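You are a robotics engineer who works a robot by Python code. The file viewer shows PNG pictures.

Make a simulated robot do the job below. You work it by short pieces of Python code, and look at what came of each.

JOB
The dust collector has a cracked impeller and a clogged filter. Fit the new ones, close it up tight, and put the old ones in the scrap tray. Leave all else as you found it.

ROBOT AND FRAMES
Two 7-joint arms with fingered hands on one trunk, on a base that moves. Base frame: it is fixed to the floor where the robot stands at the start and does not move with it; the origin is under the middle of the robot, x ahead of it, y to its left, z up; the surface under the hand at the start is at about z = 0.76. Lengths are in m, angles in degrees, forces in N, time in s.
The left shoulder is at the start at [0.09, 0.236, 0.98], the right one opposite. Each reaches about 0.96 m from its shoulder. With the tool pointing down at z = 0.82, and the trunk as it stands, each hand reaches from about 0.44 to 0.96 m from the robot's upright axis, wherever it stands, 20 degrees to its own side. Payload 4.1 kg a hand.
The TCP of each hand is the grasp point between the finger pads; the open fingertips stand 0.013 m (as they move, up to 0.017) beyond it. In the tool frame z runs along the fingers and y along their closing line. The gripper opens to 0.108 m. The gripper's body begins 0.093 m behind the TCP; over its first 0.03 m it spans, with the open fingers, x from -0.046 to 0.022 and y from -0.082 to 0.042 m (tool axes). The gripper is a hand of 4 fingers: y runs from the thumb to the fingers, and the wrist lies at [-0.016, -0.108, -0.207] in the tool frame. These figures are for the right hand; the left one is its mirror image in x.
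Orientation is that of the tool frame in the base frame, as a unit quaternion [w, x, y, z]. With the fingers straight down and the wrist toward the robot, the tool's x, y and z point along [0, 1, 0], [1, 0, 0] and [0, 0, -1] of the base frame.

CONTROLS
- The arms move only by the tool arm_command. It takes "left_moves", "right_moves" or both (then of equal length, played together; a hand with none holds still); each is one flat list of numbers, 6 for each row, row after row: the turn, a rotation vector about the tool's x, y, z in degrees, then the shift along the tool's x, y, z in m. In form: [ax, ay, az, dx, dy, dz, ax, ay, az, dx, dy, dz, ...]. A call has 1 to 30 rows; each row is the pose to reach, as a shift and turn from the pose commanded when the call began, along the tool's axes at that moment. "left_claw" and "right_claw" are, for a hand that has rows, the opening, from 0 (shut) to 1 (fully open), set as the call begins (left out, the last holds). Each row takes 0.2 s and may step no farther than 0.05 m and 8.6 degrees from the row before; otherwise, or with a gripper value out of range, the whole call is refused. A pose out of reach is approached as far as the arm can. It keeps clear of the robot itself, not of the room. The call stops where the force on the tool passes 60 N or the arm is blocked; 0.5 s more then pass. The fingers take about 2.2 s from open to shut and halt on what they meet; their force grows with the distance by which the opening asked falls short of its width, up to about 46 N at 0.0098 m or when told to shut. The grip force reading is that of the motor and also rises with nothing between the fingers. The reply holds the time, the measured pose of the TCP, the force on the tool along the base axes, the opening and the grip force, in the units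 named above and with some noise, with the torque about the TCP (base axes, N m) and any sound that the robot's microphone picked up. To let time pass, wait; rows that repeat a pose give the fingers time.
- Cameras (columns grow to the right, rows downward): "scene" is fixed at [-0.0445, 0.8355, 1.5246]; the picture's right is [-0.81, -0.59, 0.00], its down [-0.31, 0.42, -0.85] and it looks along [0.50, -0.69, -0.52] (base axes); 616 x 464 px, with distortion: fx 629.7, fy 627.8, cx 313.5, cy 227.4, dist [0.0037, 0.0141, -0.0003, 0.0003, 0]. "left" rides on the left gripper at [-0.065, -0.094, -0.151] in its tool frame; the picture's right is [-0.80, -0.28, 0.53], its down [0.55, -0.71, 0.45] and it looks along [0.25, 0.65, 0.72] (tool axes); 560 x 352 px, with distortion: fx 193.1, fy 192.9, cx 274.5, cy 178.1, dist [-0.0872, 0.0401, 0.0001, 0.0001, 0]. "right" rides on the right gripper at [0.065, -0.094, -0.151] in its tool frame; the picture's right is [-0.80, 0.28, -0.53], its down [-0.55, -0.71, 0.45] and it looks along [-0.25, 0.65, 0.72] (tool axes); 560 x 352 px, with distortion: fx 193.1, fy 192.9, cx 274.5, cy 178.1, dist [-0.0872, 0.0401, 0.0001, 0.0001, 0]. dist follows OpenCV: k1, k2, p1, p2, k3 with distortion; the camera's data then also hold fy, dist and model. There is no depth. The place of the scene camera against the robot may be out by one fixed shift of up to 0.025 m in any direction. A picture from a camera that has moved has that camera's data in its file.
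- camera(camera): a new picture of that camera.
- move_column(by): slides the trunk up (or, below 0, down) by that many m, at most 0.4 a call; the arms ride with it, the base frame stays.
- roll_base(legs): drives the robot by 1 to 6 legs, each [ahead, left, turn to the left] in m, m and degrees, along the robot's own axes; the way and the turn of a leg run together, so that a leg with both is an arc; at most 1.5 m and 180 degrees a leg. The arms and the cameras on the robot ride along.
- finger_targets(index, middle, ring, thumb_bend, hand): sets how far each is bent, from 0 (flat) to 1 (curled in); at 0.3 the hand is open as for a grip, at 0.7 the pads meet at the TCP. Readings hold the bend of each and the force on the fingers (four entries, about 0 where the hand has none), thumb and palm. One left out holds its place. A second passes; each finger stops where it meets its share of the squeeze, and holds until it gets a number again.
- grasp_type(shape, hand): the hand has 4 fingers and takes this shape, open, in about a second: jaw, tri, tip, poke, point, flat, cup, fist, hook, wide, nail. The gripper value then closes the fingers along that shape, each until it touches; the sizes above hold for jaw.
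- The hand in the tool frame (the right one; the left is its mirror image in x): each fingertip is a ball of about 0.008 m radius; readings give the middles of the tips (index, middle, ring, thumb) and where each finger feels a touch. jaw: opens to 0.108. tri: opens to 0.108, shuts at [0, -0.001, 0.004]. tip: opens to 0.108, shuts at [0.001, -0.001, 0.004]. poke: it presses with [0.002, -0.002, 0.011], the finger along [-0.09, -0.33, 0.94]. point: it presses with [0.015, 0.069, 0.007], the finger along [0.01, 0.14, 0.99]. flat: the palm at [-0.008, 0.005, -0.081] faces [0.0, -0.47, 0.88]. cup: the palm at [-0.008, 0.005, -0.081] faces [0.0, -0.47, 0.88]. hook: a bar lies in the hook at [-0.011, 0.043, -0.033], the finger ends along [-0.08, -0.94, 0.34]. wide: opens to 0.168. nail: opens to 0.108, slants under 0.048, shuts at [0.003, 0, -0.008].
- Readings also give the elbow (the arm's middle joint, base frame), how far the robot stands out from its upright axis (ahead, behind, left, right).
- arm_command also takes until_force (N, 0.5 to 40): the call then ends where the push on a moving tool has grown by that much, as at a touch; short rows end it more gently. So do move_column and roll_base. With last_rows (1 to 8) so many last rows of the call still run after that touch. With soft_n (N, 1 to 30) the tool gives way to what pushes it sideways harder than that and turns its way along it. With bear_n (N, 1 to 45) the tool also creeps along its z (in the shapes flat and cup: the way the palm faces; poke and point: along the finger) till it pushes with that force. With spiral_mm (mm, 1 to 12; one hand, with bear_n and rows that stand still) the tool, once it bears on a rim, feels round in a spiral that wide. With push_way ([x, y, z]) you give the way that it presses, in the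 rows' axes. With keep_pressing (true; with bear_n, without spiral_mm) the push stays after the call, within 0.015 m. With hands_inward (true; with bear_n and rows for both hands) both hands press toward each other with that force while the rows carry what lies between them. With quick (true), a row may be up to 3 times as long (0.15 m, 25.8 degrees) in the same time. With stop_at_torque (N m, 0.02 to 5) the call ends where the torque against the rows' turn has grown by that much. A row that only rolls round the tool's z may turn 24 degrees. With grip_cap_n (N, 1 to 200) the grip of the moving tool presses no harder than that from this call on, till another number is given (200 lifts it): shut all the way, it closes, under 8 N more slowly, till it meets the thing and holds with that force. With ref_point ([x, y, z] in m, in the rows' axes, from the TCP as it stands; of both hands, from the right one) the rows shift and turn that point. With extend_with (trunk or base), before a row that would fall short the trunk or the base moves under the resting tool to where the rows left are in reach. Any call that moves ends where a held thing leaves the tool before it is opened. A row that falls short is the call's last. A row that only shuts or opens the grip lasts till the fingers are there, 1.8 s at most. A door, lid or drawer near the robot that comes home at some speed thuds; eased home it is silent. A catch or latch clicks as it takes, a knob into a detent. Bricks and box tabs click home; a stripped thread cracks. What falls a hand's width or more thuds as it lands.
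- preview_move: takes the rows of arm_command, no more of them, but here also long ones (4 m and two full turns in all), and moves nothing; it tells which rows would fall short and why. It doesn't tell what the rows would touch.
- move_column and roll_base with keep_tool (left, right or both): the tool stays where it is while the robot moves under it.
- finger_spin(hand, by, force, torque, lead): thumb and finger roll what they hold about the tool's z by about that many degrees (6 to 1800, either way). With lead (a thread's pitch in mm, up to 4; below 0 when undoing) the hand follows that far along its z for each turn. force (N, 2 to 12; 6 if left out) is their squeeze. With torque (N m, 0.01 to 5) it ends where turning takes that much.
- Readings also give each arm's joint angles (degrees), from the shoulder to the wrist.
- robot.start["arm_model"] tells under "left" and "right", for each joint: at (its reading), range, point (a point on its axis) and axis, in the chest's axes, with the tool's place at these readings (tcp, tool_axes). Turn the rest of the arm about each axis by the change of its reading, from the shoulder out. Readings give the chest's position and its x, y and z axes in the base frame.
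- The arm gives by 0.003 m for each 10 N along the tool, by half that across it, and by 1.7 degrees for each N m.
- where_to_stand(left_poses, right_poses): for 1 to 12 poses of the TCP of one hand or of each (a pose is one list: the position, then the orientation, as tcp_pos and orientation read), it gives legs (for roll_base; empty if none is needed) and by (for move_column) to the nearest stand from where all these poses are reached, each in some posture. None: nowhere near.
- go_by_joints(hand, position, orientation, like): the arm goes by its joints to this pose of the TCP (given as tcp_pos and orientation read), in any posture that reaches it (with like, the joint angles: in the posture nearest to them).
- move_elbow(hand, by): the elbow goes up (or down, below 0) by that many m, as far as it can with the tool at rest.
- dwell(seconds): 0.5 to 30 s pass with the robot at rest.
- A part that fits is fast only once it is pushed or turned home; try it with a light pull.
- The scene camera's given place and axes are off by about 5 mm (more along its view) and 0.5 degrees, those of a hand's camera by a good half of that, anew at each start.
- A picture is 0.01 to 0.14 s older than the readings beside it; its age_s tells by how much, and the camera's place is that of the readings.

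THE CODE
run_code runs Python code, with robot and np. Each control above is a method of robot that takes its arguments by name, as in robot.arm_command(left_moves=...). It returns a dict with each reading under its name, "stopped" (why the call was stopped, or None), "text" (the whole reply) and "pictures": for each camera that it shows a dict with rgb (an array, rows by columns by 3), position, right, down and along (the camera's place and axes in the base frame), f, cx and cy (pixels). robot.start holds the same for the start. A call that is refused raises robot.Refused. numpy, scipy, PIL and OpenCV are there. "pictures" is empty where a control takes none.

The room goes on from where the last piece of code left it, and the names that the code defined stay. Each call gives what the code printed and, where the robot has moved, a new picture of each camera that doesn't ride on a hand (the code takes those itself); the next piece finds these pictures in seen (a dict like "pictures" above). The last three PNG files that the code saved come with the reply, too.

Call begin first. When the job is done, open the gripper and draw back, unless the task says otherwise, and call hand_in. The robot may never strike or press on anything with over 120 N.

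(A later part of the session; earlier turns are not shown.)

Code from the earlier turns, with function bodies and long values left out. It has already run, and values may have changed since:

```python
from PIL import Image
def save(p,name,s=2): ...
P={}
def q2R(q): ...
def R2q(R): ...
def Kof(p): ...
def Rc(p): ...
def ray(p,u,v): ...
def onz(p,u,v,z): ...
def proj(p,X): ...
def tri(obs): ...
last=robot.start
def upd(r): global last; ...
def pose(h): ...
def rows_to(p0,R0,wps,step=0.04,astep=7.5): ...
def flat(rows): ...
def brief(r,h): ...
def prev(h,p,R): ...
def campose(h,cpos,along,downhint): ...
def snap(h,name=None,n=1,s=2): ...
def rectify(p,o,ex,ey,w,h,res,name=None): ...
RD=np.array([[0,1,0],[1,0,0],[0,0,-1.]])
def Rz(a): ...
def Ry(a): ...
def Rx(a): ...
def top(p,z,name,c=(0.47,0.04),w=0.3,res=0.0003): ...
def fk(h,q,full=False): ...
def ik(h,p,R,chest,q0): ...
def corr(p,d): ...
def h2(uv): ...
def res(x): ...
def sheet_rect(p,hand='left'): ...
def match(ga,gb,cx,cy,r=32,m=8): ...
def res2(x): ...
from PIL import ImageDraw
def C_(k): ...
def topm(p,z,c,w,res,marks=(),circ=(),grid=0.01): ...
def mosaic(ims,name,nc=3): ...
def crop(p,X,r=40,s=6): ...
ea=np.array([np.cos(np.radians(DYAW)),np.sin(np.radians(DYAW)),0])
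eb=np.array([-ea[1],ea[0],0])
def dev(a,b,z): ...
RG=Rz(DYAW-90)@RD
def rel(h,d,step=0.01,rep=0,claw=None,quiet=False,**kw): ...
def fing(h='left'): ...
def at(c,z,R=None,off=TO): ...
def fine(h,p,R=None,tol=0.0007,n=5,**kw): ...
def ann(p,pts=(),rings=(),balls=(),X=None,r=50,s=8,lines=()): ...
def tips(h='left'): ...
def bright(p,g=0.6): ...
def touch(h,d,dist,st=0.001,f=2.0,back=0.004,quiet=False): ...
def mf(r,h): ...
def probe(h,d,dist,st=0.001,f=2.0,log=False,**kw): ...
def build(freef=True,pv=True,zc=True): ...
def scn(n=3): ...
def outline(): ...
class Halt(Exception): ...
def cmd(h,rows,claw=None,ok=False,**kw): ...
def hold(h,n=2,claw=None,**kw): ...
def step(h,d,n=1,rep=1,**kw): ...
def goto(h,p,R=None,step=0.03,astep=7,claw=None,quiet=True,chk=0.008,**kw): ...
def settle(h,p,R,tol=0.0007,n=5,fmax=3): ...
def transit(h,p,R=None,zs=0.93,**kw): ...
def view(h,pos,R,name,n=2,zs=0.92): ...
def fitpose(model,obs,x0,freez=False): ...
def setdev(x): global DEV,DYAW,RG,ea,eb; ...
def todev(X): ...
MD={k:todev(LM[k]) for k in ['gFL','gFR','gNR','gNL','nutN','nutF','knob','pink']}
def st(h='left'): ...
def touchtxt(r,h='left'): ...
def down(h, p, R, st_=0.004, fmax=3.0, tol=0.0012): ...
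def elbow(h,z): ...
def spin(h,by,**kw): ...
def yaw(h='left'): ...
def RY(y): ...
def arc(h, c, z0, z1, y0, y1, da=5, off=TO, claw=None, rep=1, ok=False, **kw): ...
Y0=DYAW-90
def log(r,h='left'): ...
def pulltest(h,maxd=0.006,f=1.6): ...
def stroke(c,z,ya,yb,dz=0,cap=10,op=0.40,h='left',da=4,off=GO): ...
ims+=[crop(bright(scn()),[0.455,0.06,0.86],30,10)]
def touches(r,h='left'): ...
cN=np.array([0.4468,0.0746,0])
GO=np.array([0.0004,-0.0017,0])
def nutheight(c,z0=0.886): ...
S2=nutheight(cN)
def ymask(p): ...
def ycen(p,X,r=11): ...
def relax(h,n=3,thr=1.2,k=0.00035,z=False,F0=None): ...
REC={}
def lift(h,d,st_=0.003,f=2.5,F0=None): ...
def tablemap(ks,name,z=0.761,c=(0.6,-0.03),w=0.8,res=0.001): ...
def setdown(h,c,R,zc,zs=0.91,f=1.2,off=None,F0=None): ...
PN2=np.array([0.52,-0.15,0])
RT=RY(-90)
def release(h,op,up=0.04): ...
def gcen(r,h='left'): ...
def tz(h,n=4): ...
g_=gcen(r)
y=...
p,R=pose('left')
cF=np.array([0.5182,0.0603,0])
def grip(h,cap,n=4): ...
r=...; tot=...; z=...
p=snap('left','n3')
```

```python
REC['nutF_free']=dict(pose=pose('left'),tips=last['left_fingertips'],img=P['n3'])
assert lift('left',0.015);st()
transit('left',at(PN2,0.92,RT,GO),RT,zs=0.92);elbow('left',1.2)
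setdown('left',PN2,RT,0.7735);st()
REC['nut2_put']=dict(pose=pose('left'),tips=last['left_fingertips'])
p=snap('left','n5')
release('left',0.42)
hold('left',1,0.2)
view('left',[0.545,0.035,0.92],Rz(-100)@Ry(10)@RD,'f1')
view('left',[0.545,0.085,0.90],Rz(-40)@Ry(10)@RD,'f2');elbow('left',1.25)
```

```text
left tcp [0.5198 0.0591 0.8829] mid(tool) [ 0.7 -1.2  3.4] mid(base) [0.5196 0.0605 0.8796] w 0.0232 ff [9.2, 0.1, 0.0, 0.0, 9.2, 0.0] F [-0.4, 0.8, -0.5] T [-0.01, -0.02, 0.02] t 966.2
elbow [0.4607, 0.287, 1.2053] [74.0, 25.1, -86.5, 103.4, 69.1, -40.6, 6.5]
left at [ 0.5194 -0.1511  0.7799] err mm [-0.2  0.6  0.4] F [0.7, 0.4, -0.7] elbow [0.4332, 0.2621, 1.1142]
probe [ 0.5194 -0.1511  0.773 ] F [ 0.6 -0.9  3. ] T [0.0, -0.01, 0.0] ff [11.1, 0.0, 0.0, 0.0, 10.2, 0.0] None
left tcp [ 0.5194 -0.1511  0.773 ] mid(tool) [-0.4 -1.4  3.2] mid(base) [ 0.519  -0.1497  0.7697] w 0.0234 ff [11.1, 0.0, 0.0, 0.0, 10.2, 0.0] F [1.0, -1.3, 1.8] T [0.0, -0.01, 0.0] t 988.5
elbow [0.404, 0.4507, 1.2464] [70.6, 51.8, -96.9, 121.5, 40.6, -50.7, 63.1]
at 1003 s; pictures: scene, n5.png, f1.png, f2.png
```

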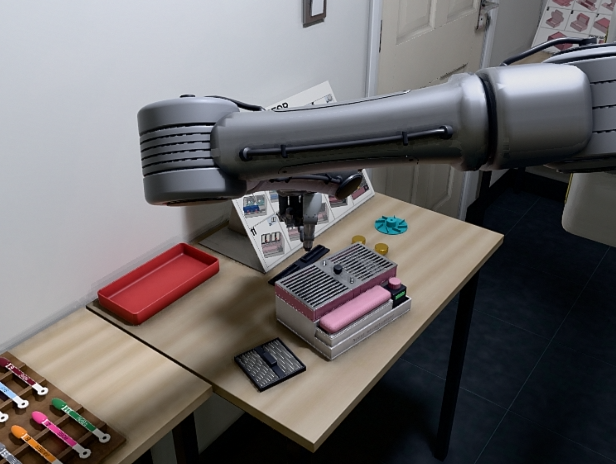

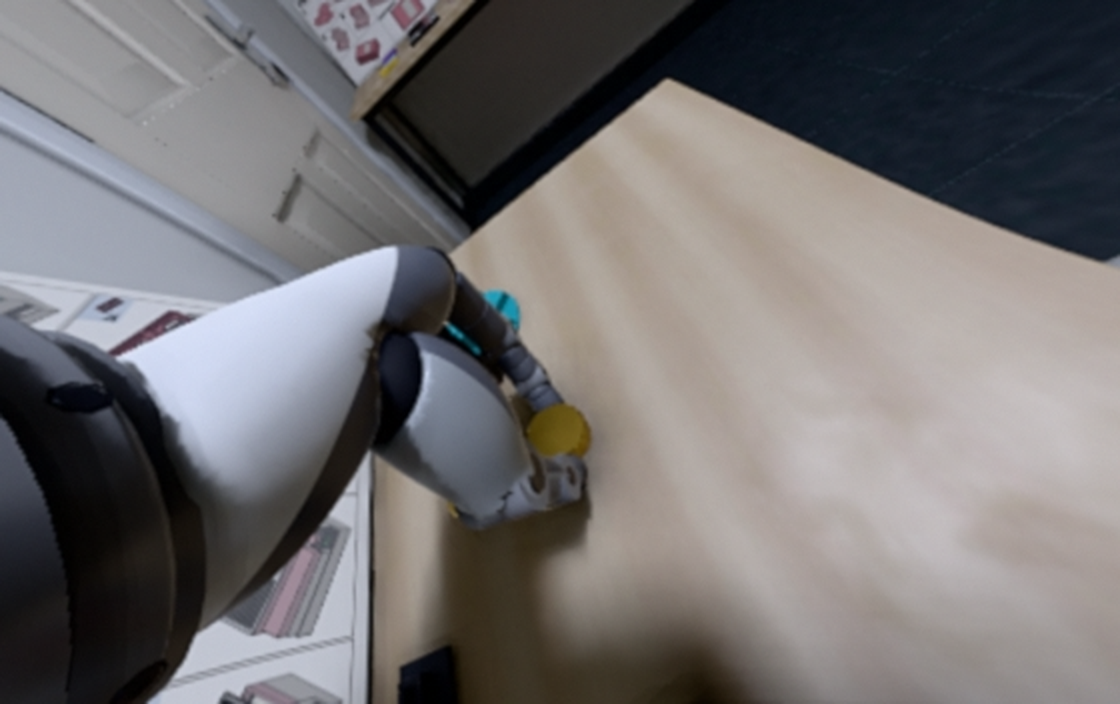

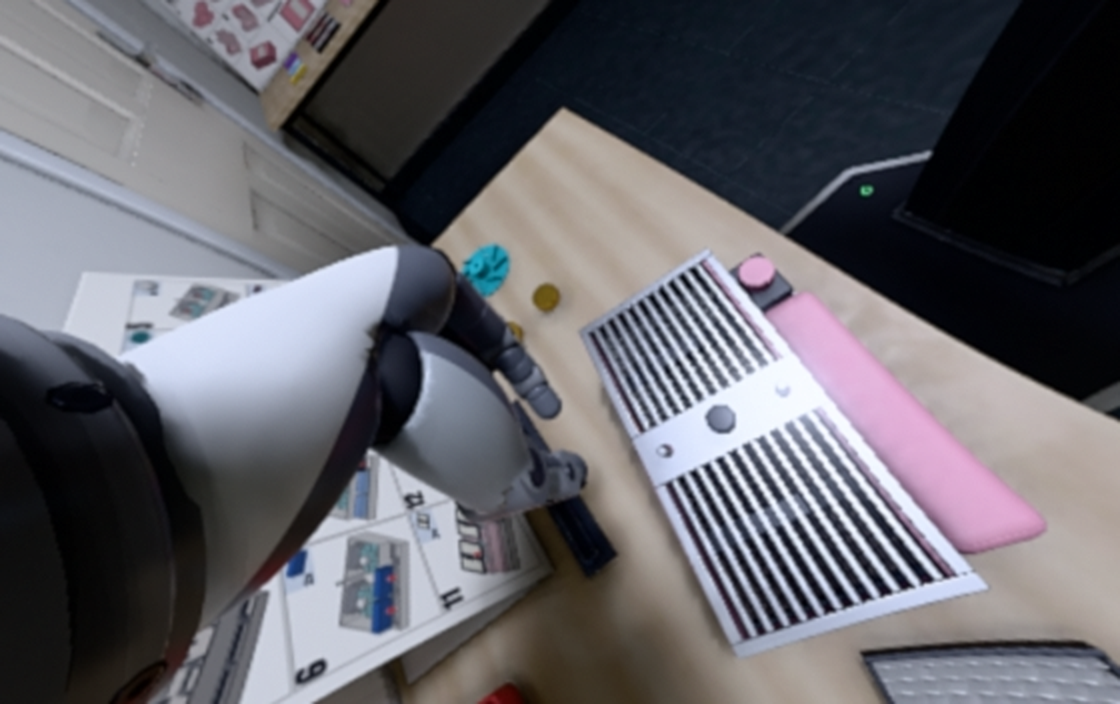

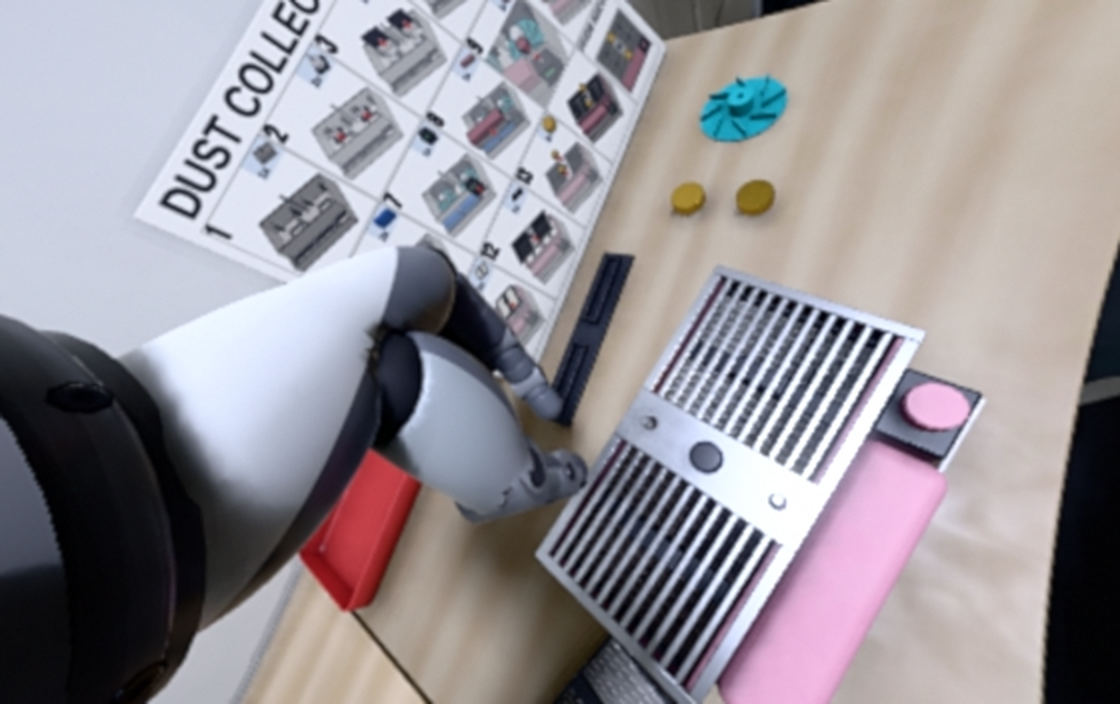

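```python
ob={'f1':dict(gFL=(738,658),gFR=(579,331),gNR=(708,249),gNL=(988,588),knob=(720,418),pink=(756,271)),
'f2':dict(gFL=(535,554),gFR=(718,265),gNR=(926,332),knob=(706,457),pink=(937,406))}
for k in ob: fitpose(MD,{k:ob[k]},[0.486,0.06,-10])
for sh in ['tri','nail']:
    r=upd(robot.grasp_type(shape=sh,hand='left')); 
    for c in [0.3,0.13]:
        r=hold('left',3,c); print(sh,c,r['left_grip_width'],r['left_bend'],r['left_fingertips'])
    ims.append(crop(bright(scn(2)),pose('left')[0]+[0,-0.015,0.02],35,10))
mosaic(ims[-2:]+[crop(bright(S2),[0.475,0.045,0.86],18,19)],'m1.png',2)
```

```text
pose [  0.4809   0.0681 -12.7747] rms 0.5770078987199019
pose [  0.4809   0.0656 -12.7524] rms 0.8317488340426723
tri 0.3 0.0326 [0.58, 0.58, 0.95, 0.58] [[-0.009, 0.0238, 0.0053], [0.0086, 0.0244, 0.0041], [0.0273, -0.0077, -0.0598], [0.0014, -0.0248, 0.0026]]
tri 0.13 0.012 [0.65, 0.65, 0.95, 0.65] [[-0.0088, 0.0143, 0.004], [0.0096, 0.0136, 0.0051], [0.0273, -0.0077, -0.0598], [-0.0006, -0.015, 0.003]]
nail 0.3 0.034 [0.65, 0.93, 0.95, 0.3] [[-0.0013, 0.0234, -0.0079], [0.01, -0.0045, -0.0511], [0.0273, -0.0077, -0.0598], [-0.0001, -0.0247, -0.0087]]
nail 0.13 0.0141 [0.72, 0.93, 0.95, 0.3] [[-0.0017, 0.0156, -0.0079], [0.01, -0.0045, -0.0511], [0.0273, -0.0077, -0.0598], [-0.0017, -0.0151, -0.009]]
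at 1014 s; pictures: scene, m1.png
```

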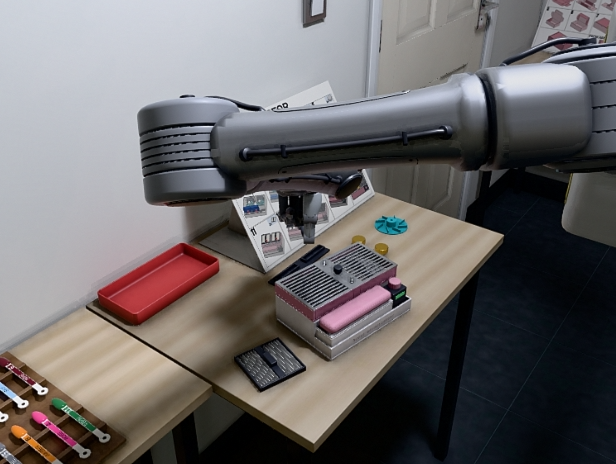

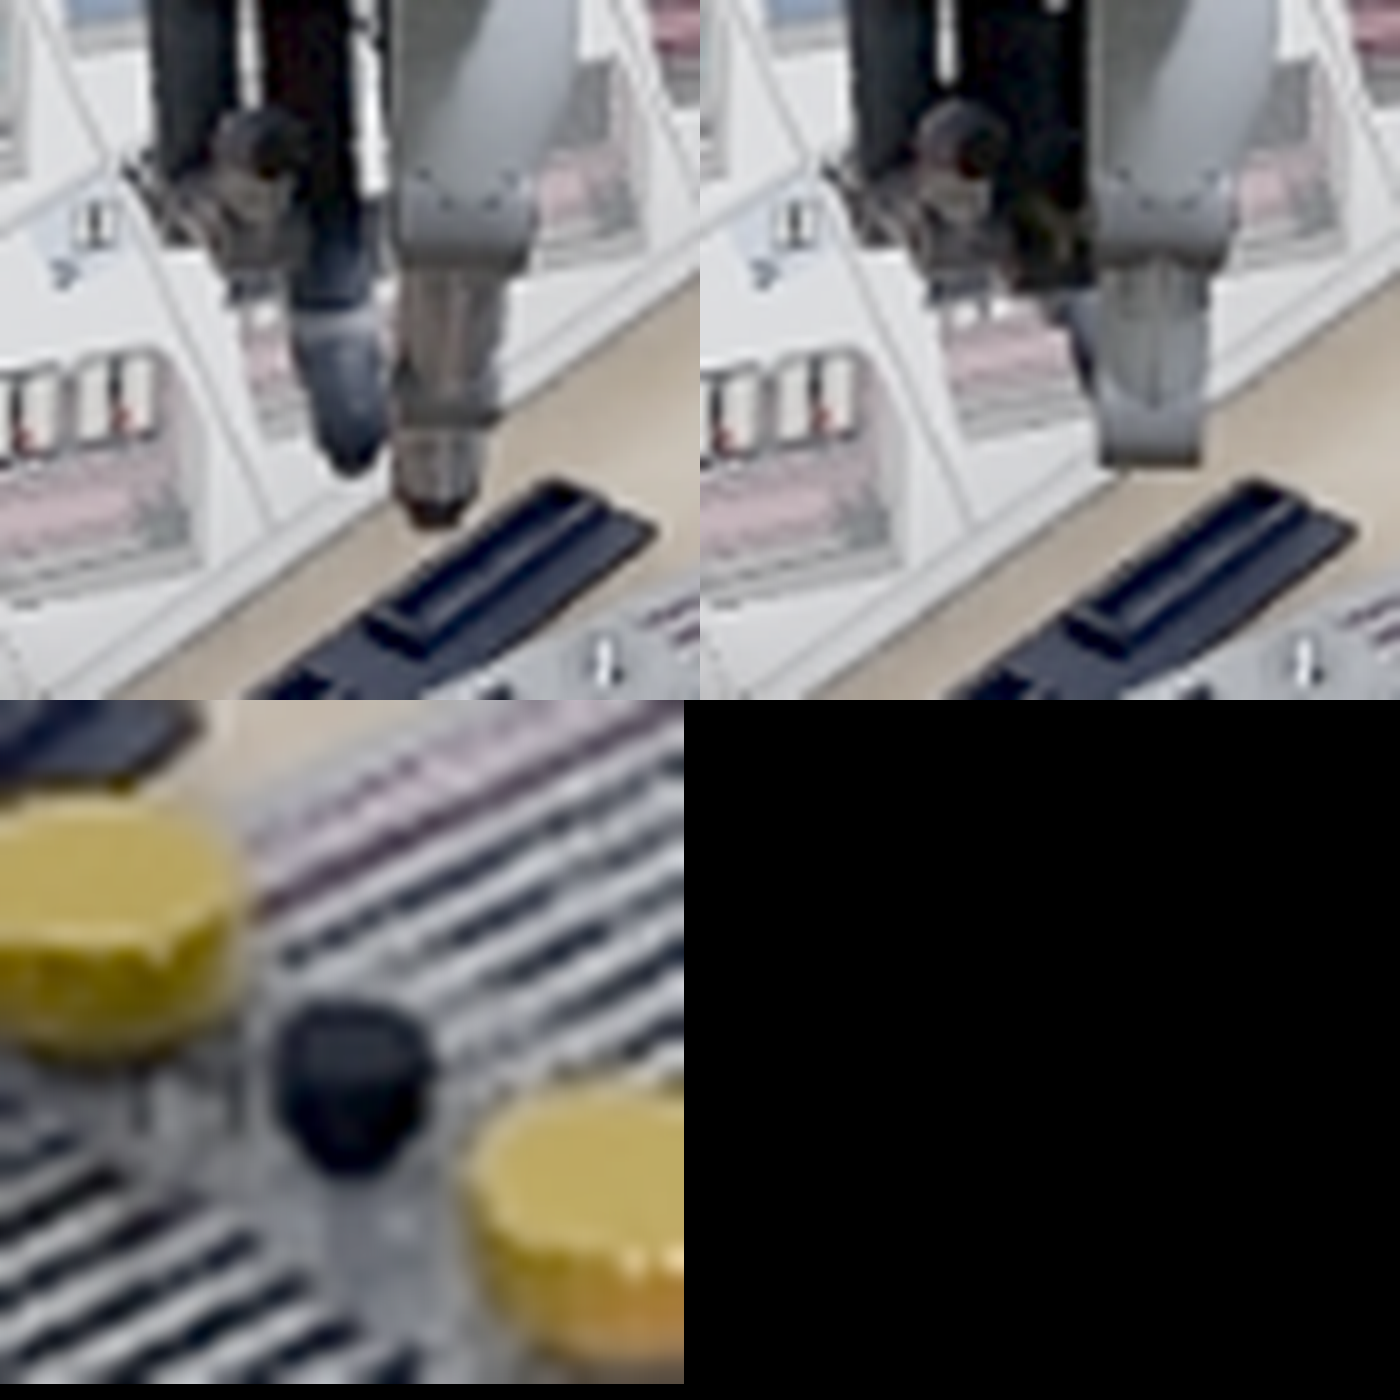

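```python
upd(robot.grasp_type(shape='tri',hand='left'));hold('left',2,0.28)
cK=(cN+cF)/2;print(cK)
KO=np.array([0.0,-0.001,0])
transit('left',at(cK,0.90,RG,KO),RG,zs=0.90);elbow('left',1.24)
fine('left',at(cK,0.878,RG,KO),RG)
down('left',at(cK,0.864,RG,KO),RG)
probe('left',[0,0,-1],0.008,f=1.0)
r=grip('left',12,8);log(r);touchtxt(r);print(r['left_finger forces'],r['left_fingertips'])
print(relax('left'))
P['g0']=snap('left','g0',n=2);REC['grille_seated']=dict(pose=pose('left'),tips=last['left_fingertips'],touch=last['left_touch'],img=P['g0'])
for i in range(6):
    r=step('left',[0,0,0.001],1,3,ok=True);log(r);touchtxt(r)
    if mf(r,'left')[2]<-4: break
mosaic([crop(bright(scn()),[0.475,0.045,0.85],70,8)],'m1.png')
```

```text
[0.4825 0.0674 0.    ]
elbow [0.4227, 0.4347, 1.2834] [79.4, 50.9, -110.3, 100.1, -48.0, 27.1, 104.8]
left at [0.4828 0.0657 0.878 ] err mm [ 0.5 -0.8  0. ] F [-0.5, -0.6, -0.6] elbow [0.4194, 0.4288, 1.2688]
probe [0.4819 0.0674 0.8596] F [0.  0.4 1.7] T [0.07, 0.0, -0.04] ff [0.0, 0.0, 0.0, 0.0, 2.7, 0.1] None
yaw -103.0 mid [0.4791 0.0706 0.8561] mid_t [-5.5 -2.4  3.3] w 0.0075 ff 5.0 9.7 F [0.3 0.2 1.7] Tz 0.0
left_touch: [[-0.0064, 0.0055, 0.0043], [0.0044, 0.0033, 0.0042], -, [-0.0005, -0.0082, 0.0028]]
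[5.0, 4.0, 0.0, 0.0, 9.7, 0.1] [[-0.0102, 0.009, 0.0039], [0.0104, 0.007, 0.0032], [0.027, -0.0039, -0.0714], [-0.0008, -0.0138, 0.0027]]
[0.82 0.39 0.89]
yaw -102.9 mid [0.4797 0.0699 0.8563] mid_t [-4.9 -2.   3.4] w 0.0075 ff 7.7 9.1 F [-0.  -0.1  0.1] Tz -0.01
left_touch: [[-0.0057, 0.0059, 0.0048], [0.0048, 0.0044, 0.0037], -, [-0.001, -0.0081, 0.0031]]
yaw -102.9 mid [0.478  0.0704 0.8563] mid_t [-4.9 -2.   3.4] w 0.0081 ff 7.4 8.5 F [ 0.1 -0.3 -0.2] Tz -0.02
left_touch: [[-0.0059, 0.0062, 0.0049], [0.0047, 0.004, 0.0046], -, [-0.0014, -0.0076, 0.0031]]
yaw -102.9 mid [0.4789 0.0707 0.8573] mid_t [-5.4 -2.4  3. ] w 0.0076 ff 4.7 7.2 F [ 0.9 -0.4 -0.3] Tz -0.02
left_touch: [[-0.0067, 0.005, 0.0041], [0.0047, 0.0036, 0.0037], -, [-0.001, -0.008, 0.0033]]
yaw -102.9 mid [0.4784 0.0716 0.8604] mid_t [-5.  -2.8  3.2] w 0.0075 ff 4.6 5.5 F [ 0.7 -0.5 -0.9] Tz 0.01
left_touch: [[-0.0054, 0.0055, 0.0039], [0.0052, 0.0039, 0.0041], -, [-0.0012, -0.0082, 0.003]]
yaw -102.9 mid [0.4796 0.0714 0.8603] mid_t [-5.  -2.8  3.2] w 0.0075 ff 4.6 5.6 F [ 0.6 -0.2 -1.2] Tz -0.03
left_touch: [[-0.0063, 0.0047, 0.0039], [0.0042, 0.0039, 0.0037], -, [-0.0006, -0.0084, 0.0029]]
yaw -102.9 mid [0.4795 0.0711 0.8606] mid_t [-4.7 -2.6  3.4] w 0.009 ff 5.8 6.8 F [-0.  -0.1 -0.7] Tz 0.0
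left_touch: [[-0.0062, 0.0059, 0.003], [0.0047, 0.0039, 0.0034], -, [-0.0007, -0.0075, 0.003]]
at 1048 s; pictures: scene, g0.png, m1.png
```

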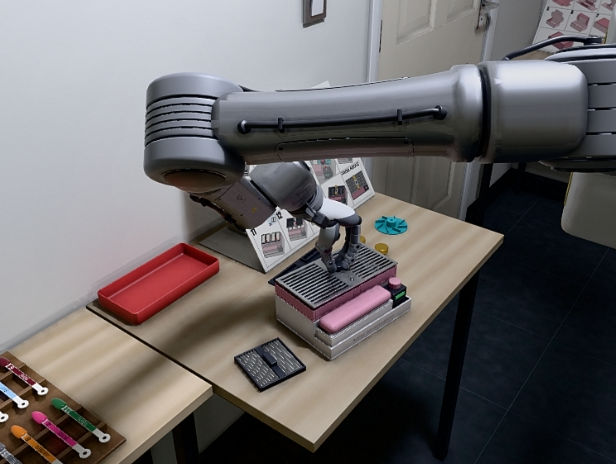

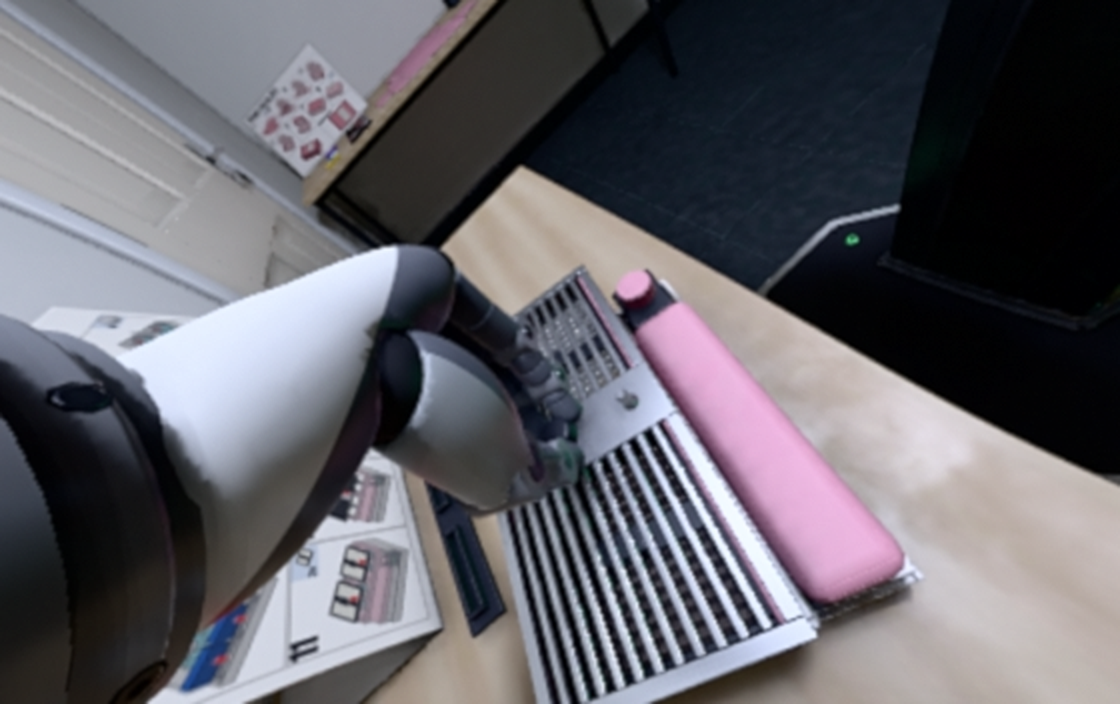

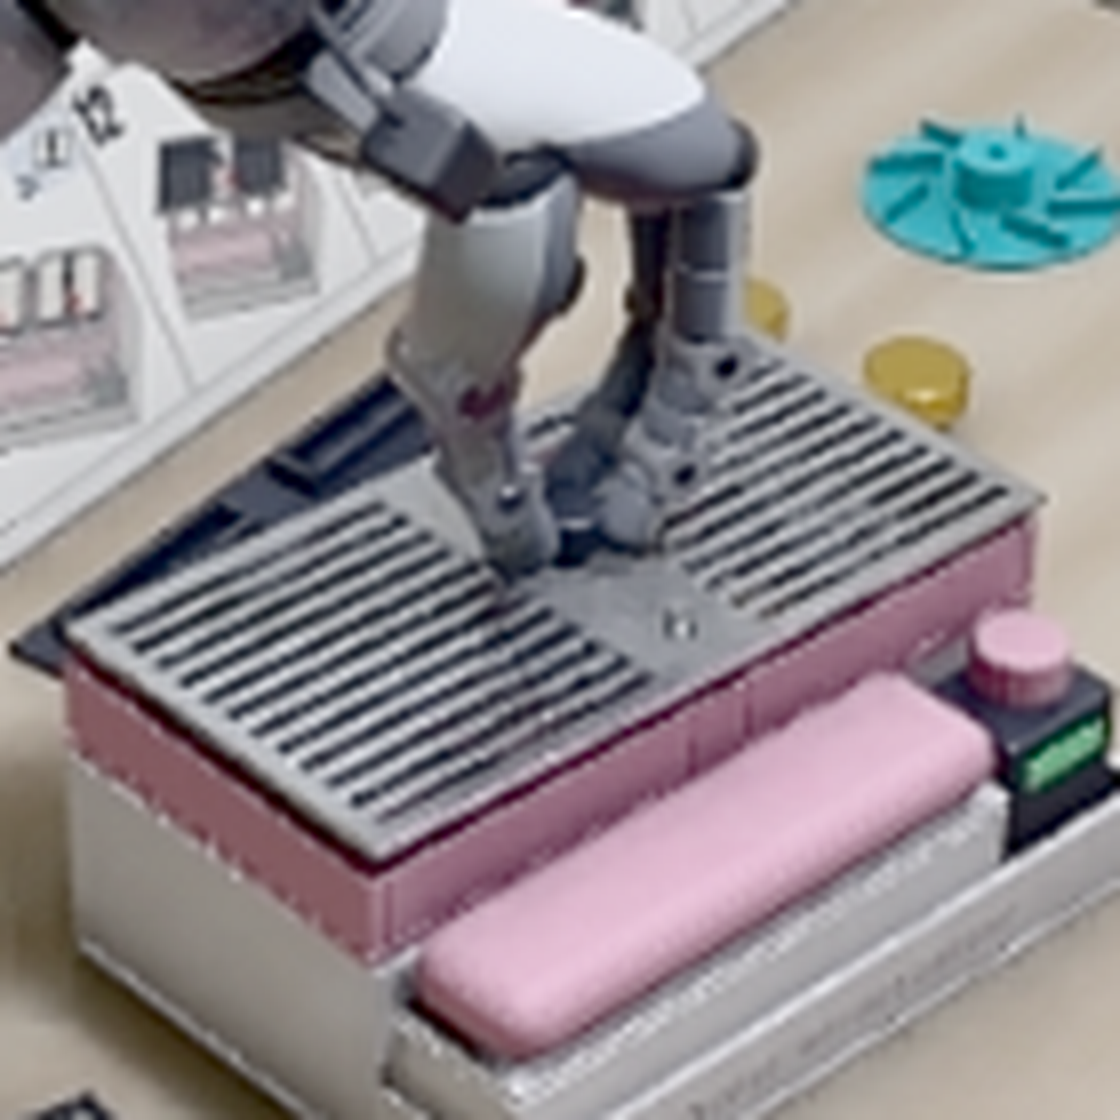

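```python
r=hold('left',6,0.0,grip_cap_n=16);log(r);touchtxt(r);print(r['left_finger forces'])
print(lift('left',0.016,0.002,f=3));log(last);touchtxt(last)
goto('left',pose('left')[0]+[0,0,0.03],step=0.005);log(last);touchtxt(last)
p=snap('left','g1',n=2)
mosaic([crop(bright(scn()),[0.475,0.045,0.87],80,7)],'m1.png');print(last['left_joint angles'],last['left_elbow'])
```

```text
yaw -102.9 mid [0.4791 0.0711 0.86  ] mid_t [-5.1 -2.4  4. ] w 0.0044 ff 9.4 12.5 F [-0.  -0.  -0.9] Tz -0.01
left_touch: [[-0.0059, 0.0042, 0.0045], [0.0047, 0.0039, 0.0041], -, [-0.0004, -0.0078, 0.0032]]
[9.4, 7.8, 0.0, 0.0, 12.5, 0.0]
True
yaw -102.9 mid [0.4796 0.0697 0.8765] mid_t [-4.5 -2.5  3.6] w 0.0046 ff 9.8 12.2 F [ 0.1  0.2 -0.9] Tz 0.03
left_touch: [[-0.0067, 0.0052, 0.0034], [0.0044, 0.0032, 0.0046], -, [-0.0011, -0.0082, 0.0026]]
yaw -102.9 mid [0.4802 0.0705 0.9053] mid_t [-4.5 -2.5  3.6] w 0.0053 ff 11.1 12.4 F [ 0.1  0.2 -0.9] Tz 0.01
left_touch: [[-0.0065, 0.005, 0.0037], [0.0048, 0.0046, 0.004], -, [-0.0012, -0.0082, 0.0036]]
[80.4, 51.7, -110.0, 100.9, -47.4, 28.0, 104.5] [0.4159, 0.4388, 1.2921]
at 1060 s; pictures: scene, g1.png, m1.png
```

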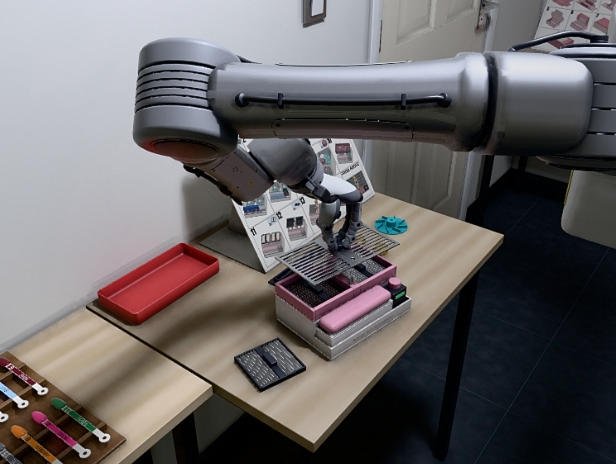

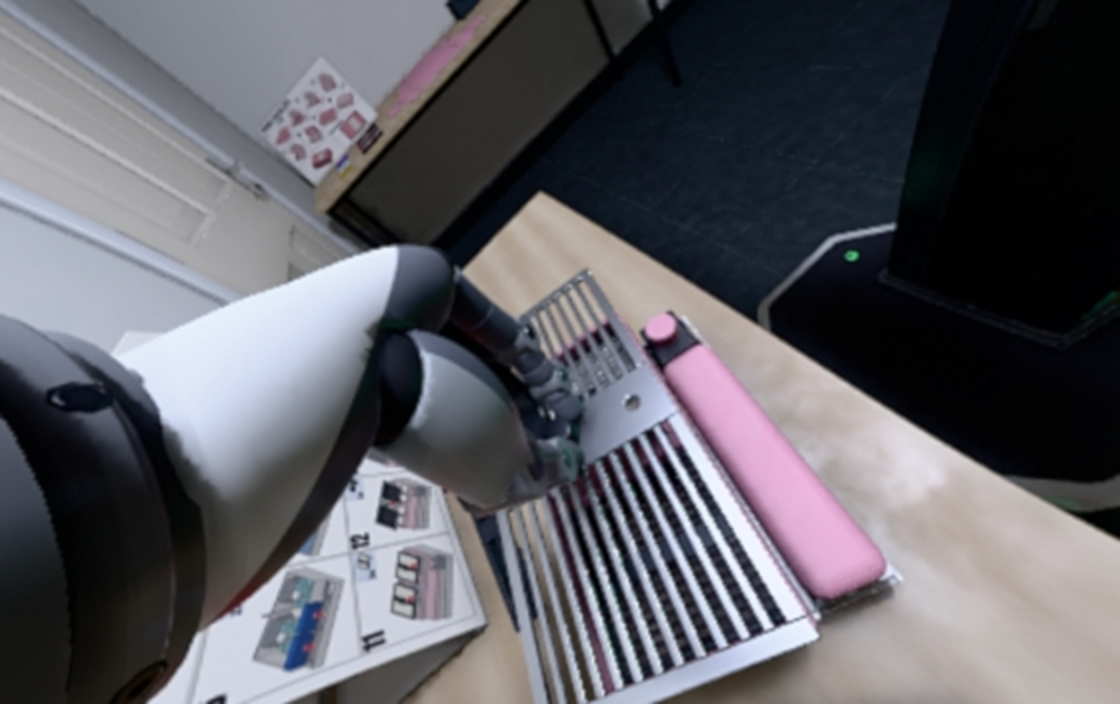

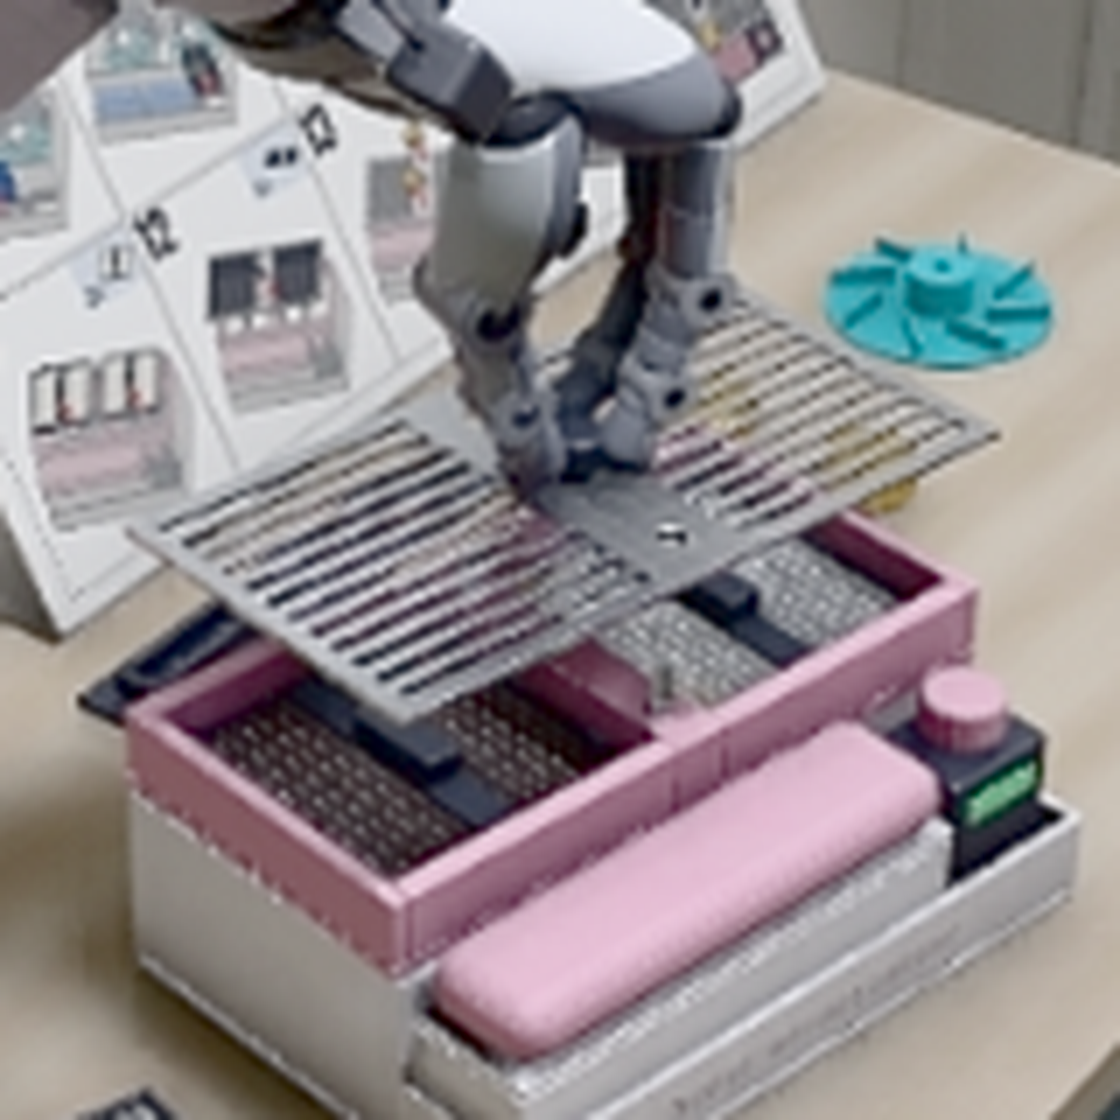

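```python
PG=np.array([0.655,0.215,0])
prev('left',at(PG,0.905,RG,KO),RG)
goto('left',at(PG,0.905,RG,KO),RG,step=0.012);log(last);print(last['left_joint angles'],last['left_elbow'])
goto('left',at(PG,0.80,RG,KO),RG,step=0.012);log(last);print(last['left_joint angles'],last['left_elbow'])
fine('left',at(PG,0.783,RG,KO),RG,tol=0.001,step=0.005)
p=snap('left','g2',n=2)
probe('left',[0,0,-1],0.014,f=1.3);log(last);touchtxt(last)
```

```text
every row is in reach
left fingertips at the last pose, as now bent (base frame): [[0.642, 0.208, 0.903], [0.661, 0.207, 0.903], [0.681, 0.213, 0.978], [0.657, 0.228, 0.904]]
yaw -102.3 mid [0.6493 0.2185 0.9048] mid_t [-4.5 -2.5  3.6] w 0.0054 ff 11.6 12.1 F [ 0.1  0.2 -0.9] Tz -0.03
[72.4, 51.3, -100.5, 62.1, -32.7, 59.0, 75.5] [0.4093, 0.4475, 1.2474]
yaw -103.1 mid [0.6519 0.2176 0.7953] mid_t [-4.5 -2.5  3.6] w 0.0056 ff 10.5 12.1 F [ 0.1  0.2 -0.9] Tz 0.0
[63.3, 40.8, -100.2, 45.8, -30.4, 59.9, 65.8] [0.4104, 0.4046, 1.1708]
left at [0.6544 0.2148 0.7834] err mm [-0.4  0.8  0.4] F [0.7, 0.1, -0.9] elbow [0.4075, 0.3991, 1.1549]
probe [0.6558 0.2154 0.7761] F [-0.4 -0.1  2.4] T [-0.01, 0.04, 0.03] ff [11.9, 8.4, 0.0, 0.0, 12.5, 0.1] None
yaw -102.4 mid [0.6519 0.2188 0.7725] mid_t [-4.5 -2.5  3.6] w 0.0055 ff 11.9 12.5 F [-0.6 -0.3  1.4] Tz 0.03
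left_touch: [[-0.0072, 0.0054, 0.0046], [0.0048, 0.004, 0.0036], -, [-0.0008, -0.0091, 0.0029]]
at 1082 s; pictures: scene, g2.png
```

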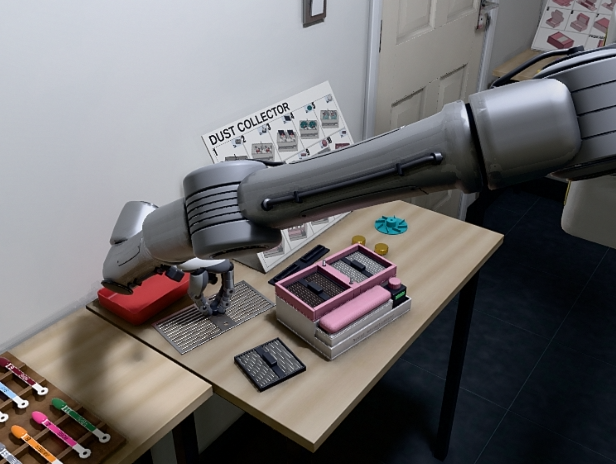

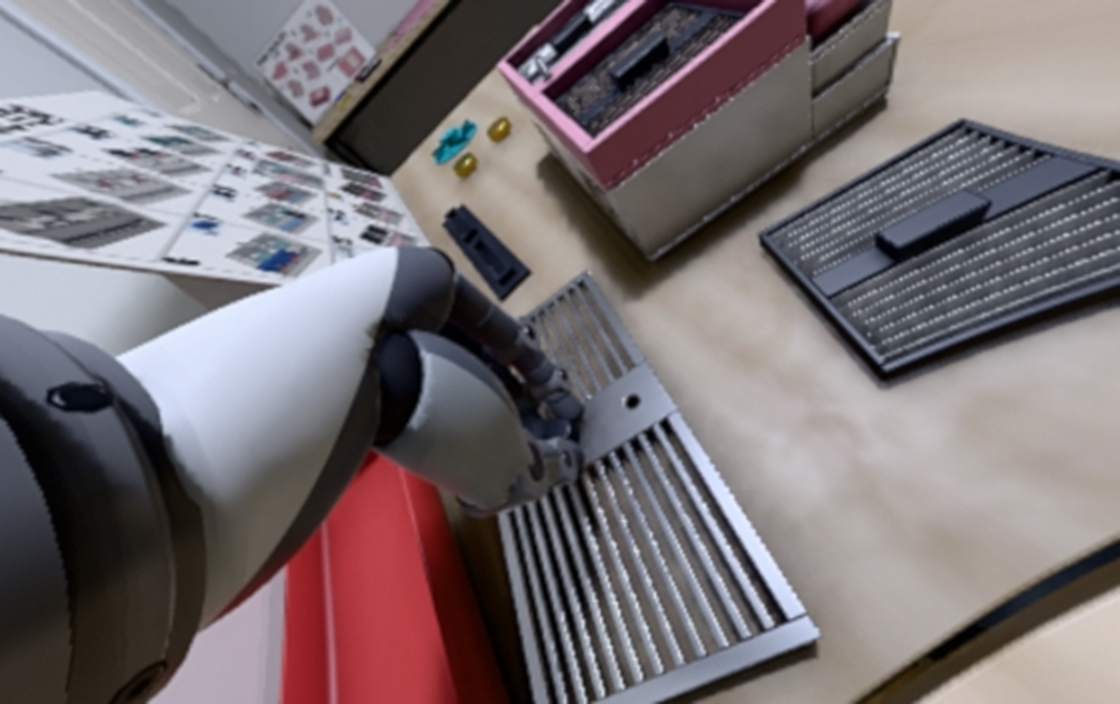

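```python
REC['grille_put']=dict(pose=pose('left'),tips=last['left_fingertips'],touch=last['left_touch'])
release('left',0.28,up=0.06)
goto('left',[0.62,0.2,0.98],RG);goto('left',[0.52,0.17,1.02],RG)
def byjoints(h,p,R,like):
    r=upd(robot.go_by_joints(hand=h,position=[float(a) for a in p],orientation=[float(a) for a in R2q(R)],like=[float(a) for a in like]));brief(r,h);print(last[h+'_joint angles'],last[h+'_elbow'])
    if r['stopped']: raise Halt(r['stopped'])
LIKE=[65,54,-78,120,88,-50,-25]
byjoints('left',[0.52,0.15,1.02],RG,LIKE)
upd(robot.grasp_type(shape='tip',hand='left'));hold('left',1,0.15)
view('left',[0.545,0.035,0.92],Rz(-100)@Ry(10)@RD,'h1')
view('left',[0.545,0.085,0.90],Rz(-40)@Ry(10)@RD,'h2');print(last['left_joint angles'],last['left_elbow'])
```

```text
left pos [0.5195 0.15   1.0206] q [-0.001, 0.994, -0.112, -0.001] F [1.0, 0.0, -1.0] T [-0.02, 0.04, -0.01] w 0.0301 gf 0.0 stop None t 1093.2
[66.8, 65.8, -67.3, 119.9, 110.2, -56.5, -43.6] [0.3479, 0.5212, 1.2826]
[54.3, 48.5, -76.0, 121.2, 42.2, -64.3, 49.7] [0.3719, 0.4592, 1.1587]
at 1103 s; pictures: scene, h1.png, h2.png
```

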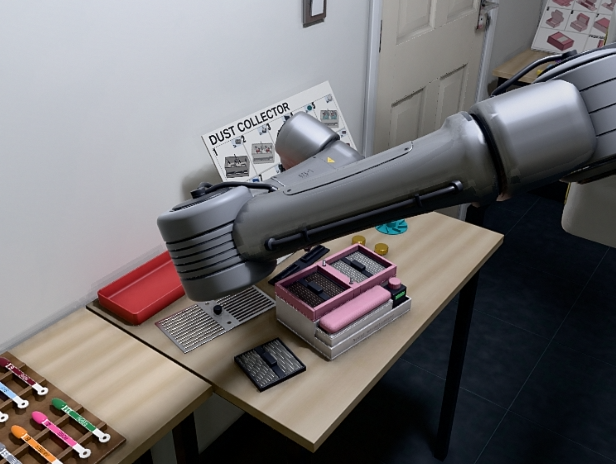

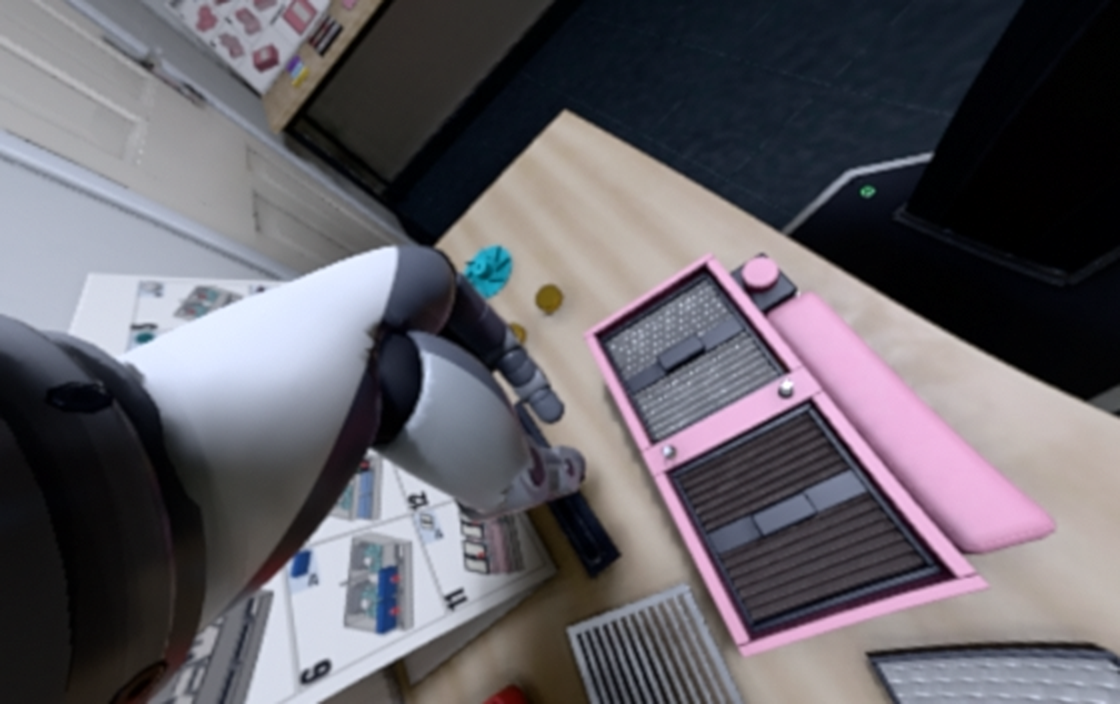

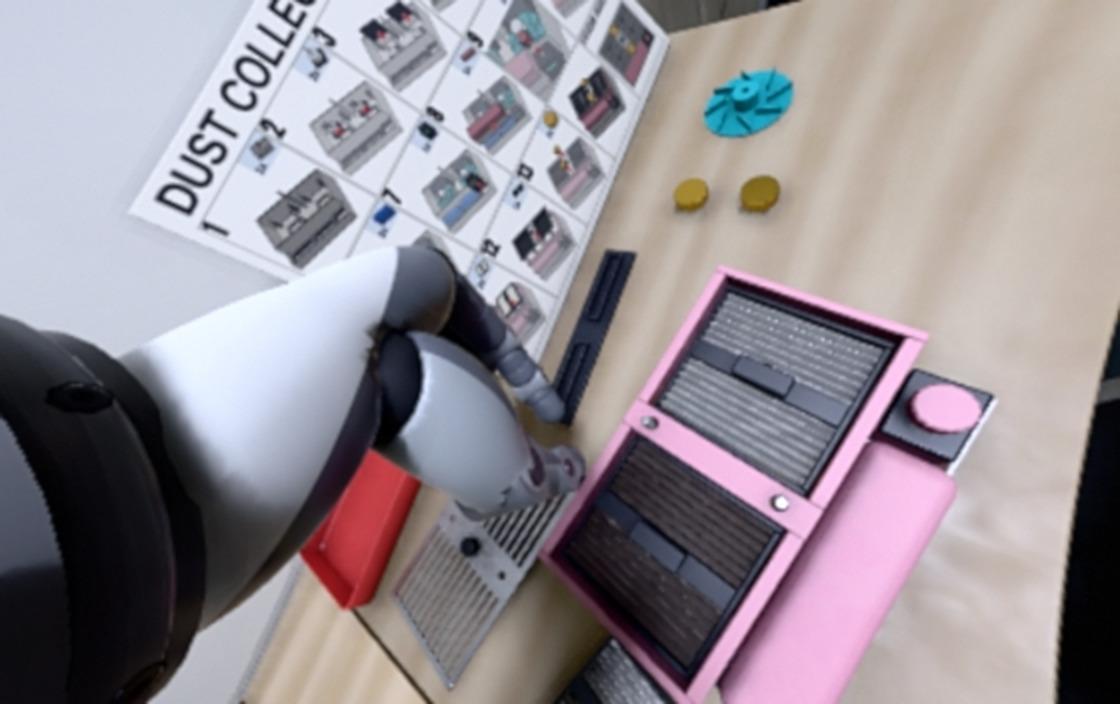

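```python
view('left',[0.55,0.14,0.91],Rz(-80)@Ry(-5)@RD,'h3')
def devm(p,z,a0,b0,w,h,res,marks=(),rects=(),circ=(),grid=0.02,g=1.0):
    # top view in the device frame: up = +a, left = +b
    q=bright(p,g) if g!=1 else p
    im=Image.fromarray(rectify(q,dev(a0+h/2,b0+w/2,z),-eb,-ea,w,h,res));d=ImageDraw.Draw(im)
    f=lambda a,b:((b0+w/2-b)/res,(a0+h/2-a)/res)
    if grid:
        for a in np.arange(np.ceil((a0-h/2)/grid),(a0+h/2)/grid)*grid:
            for b in np.arange(np.ceil((b0-w/2)/grid),(b0+w/2)/grid)*grid:
                u,v=f(a,b);d.line([u-3,v,u+3,v],fill=(0,255,0));d.line([u,v-3,u,v+3],fill=(0,255,0))
            d.text((2,f(a,0)[1]-5),'%d'%round(a*1000),fill=(255,255,0))
        for b in np.arange(np.ceil((b0-w/2)/grid),(b0+w/2)/grid)*grid: d.text((f(0,b)[0]-6,2),'%d'%round(b*1000),fill=(255,255,0))
    for a,b in marks:
        u,v=f(a,b);d.line([u-6,v,u+6,v],fill=(255,0,0));d.line([u,v-6,u,v+6],fill=(255,0,0))
    for a,b,ha,hb in rects: d.rectangle([*f(a+ha,b+hb),*f(a-ha,b-hb)],outline=(255,255,0))
    for a,b,r_ in circ: d.ellipse([*f(a+r_,b+r_),*f(a-r_,b-r_)],outline=(255,255,0))
    return im
mosaic([devm(C_(k),z,0,0,0.23,0.13,0.0003,g=0.7) for k in ['h1','h2','h3'] for z in (0.8445,0.835)],'m1.png',2)
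```

```text
at 1106 s; pictures: scene, h3.png, m1.png
```

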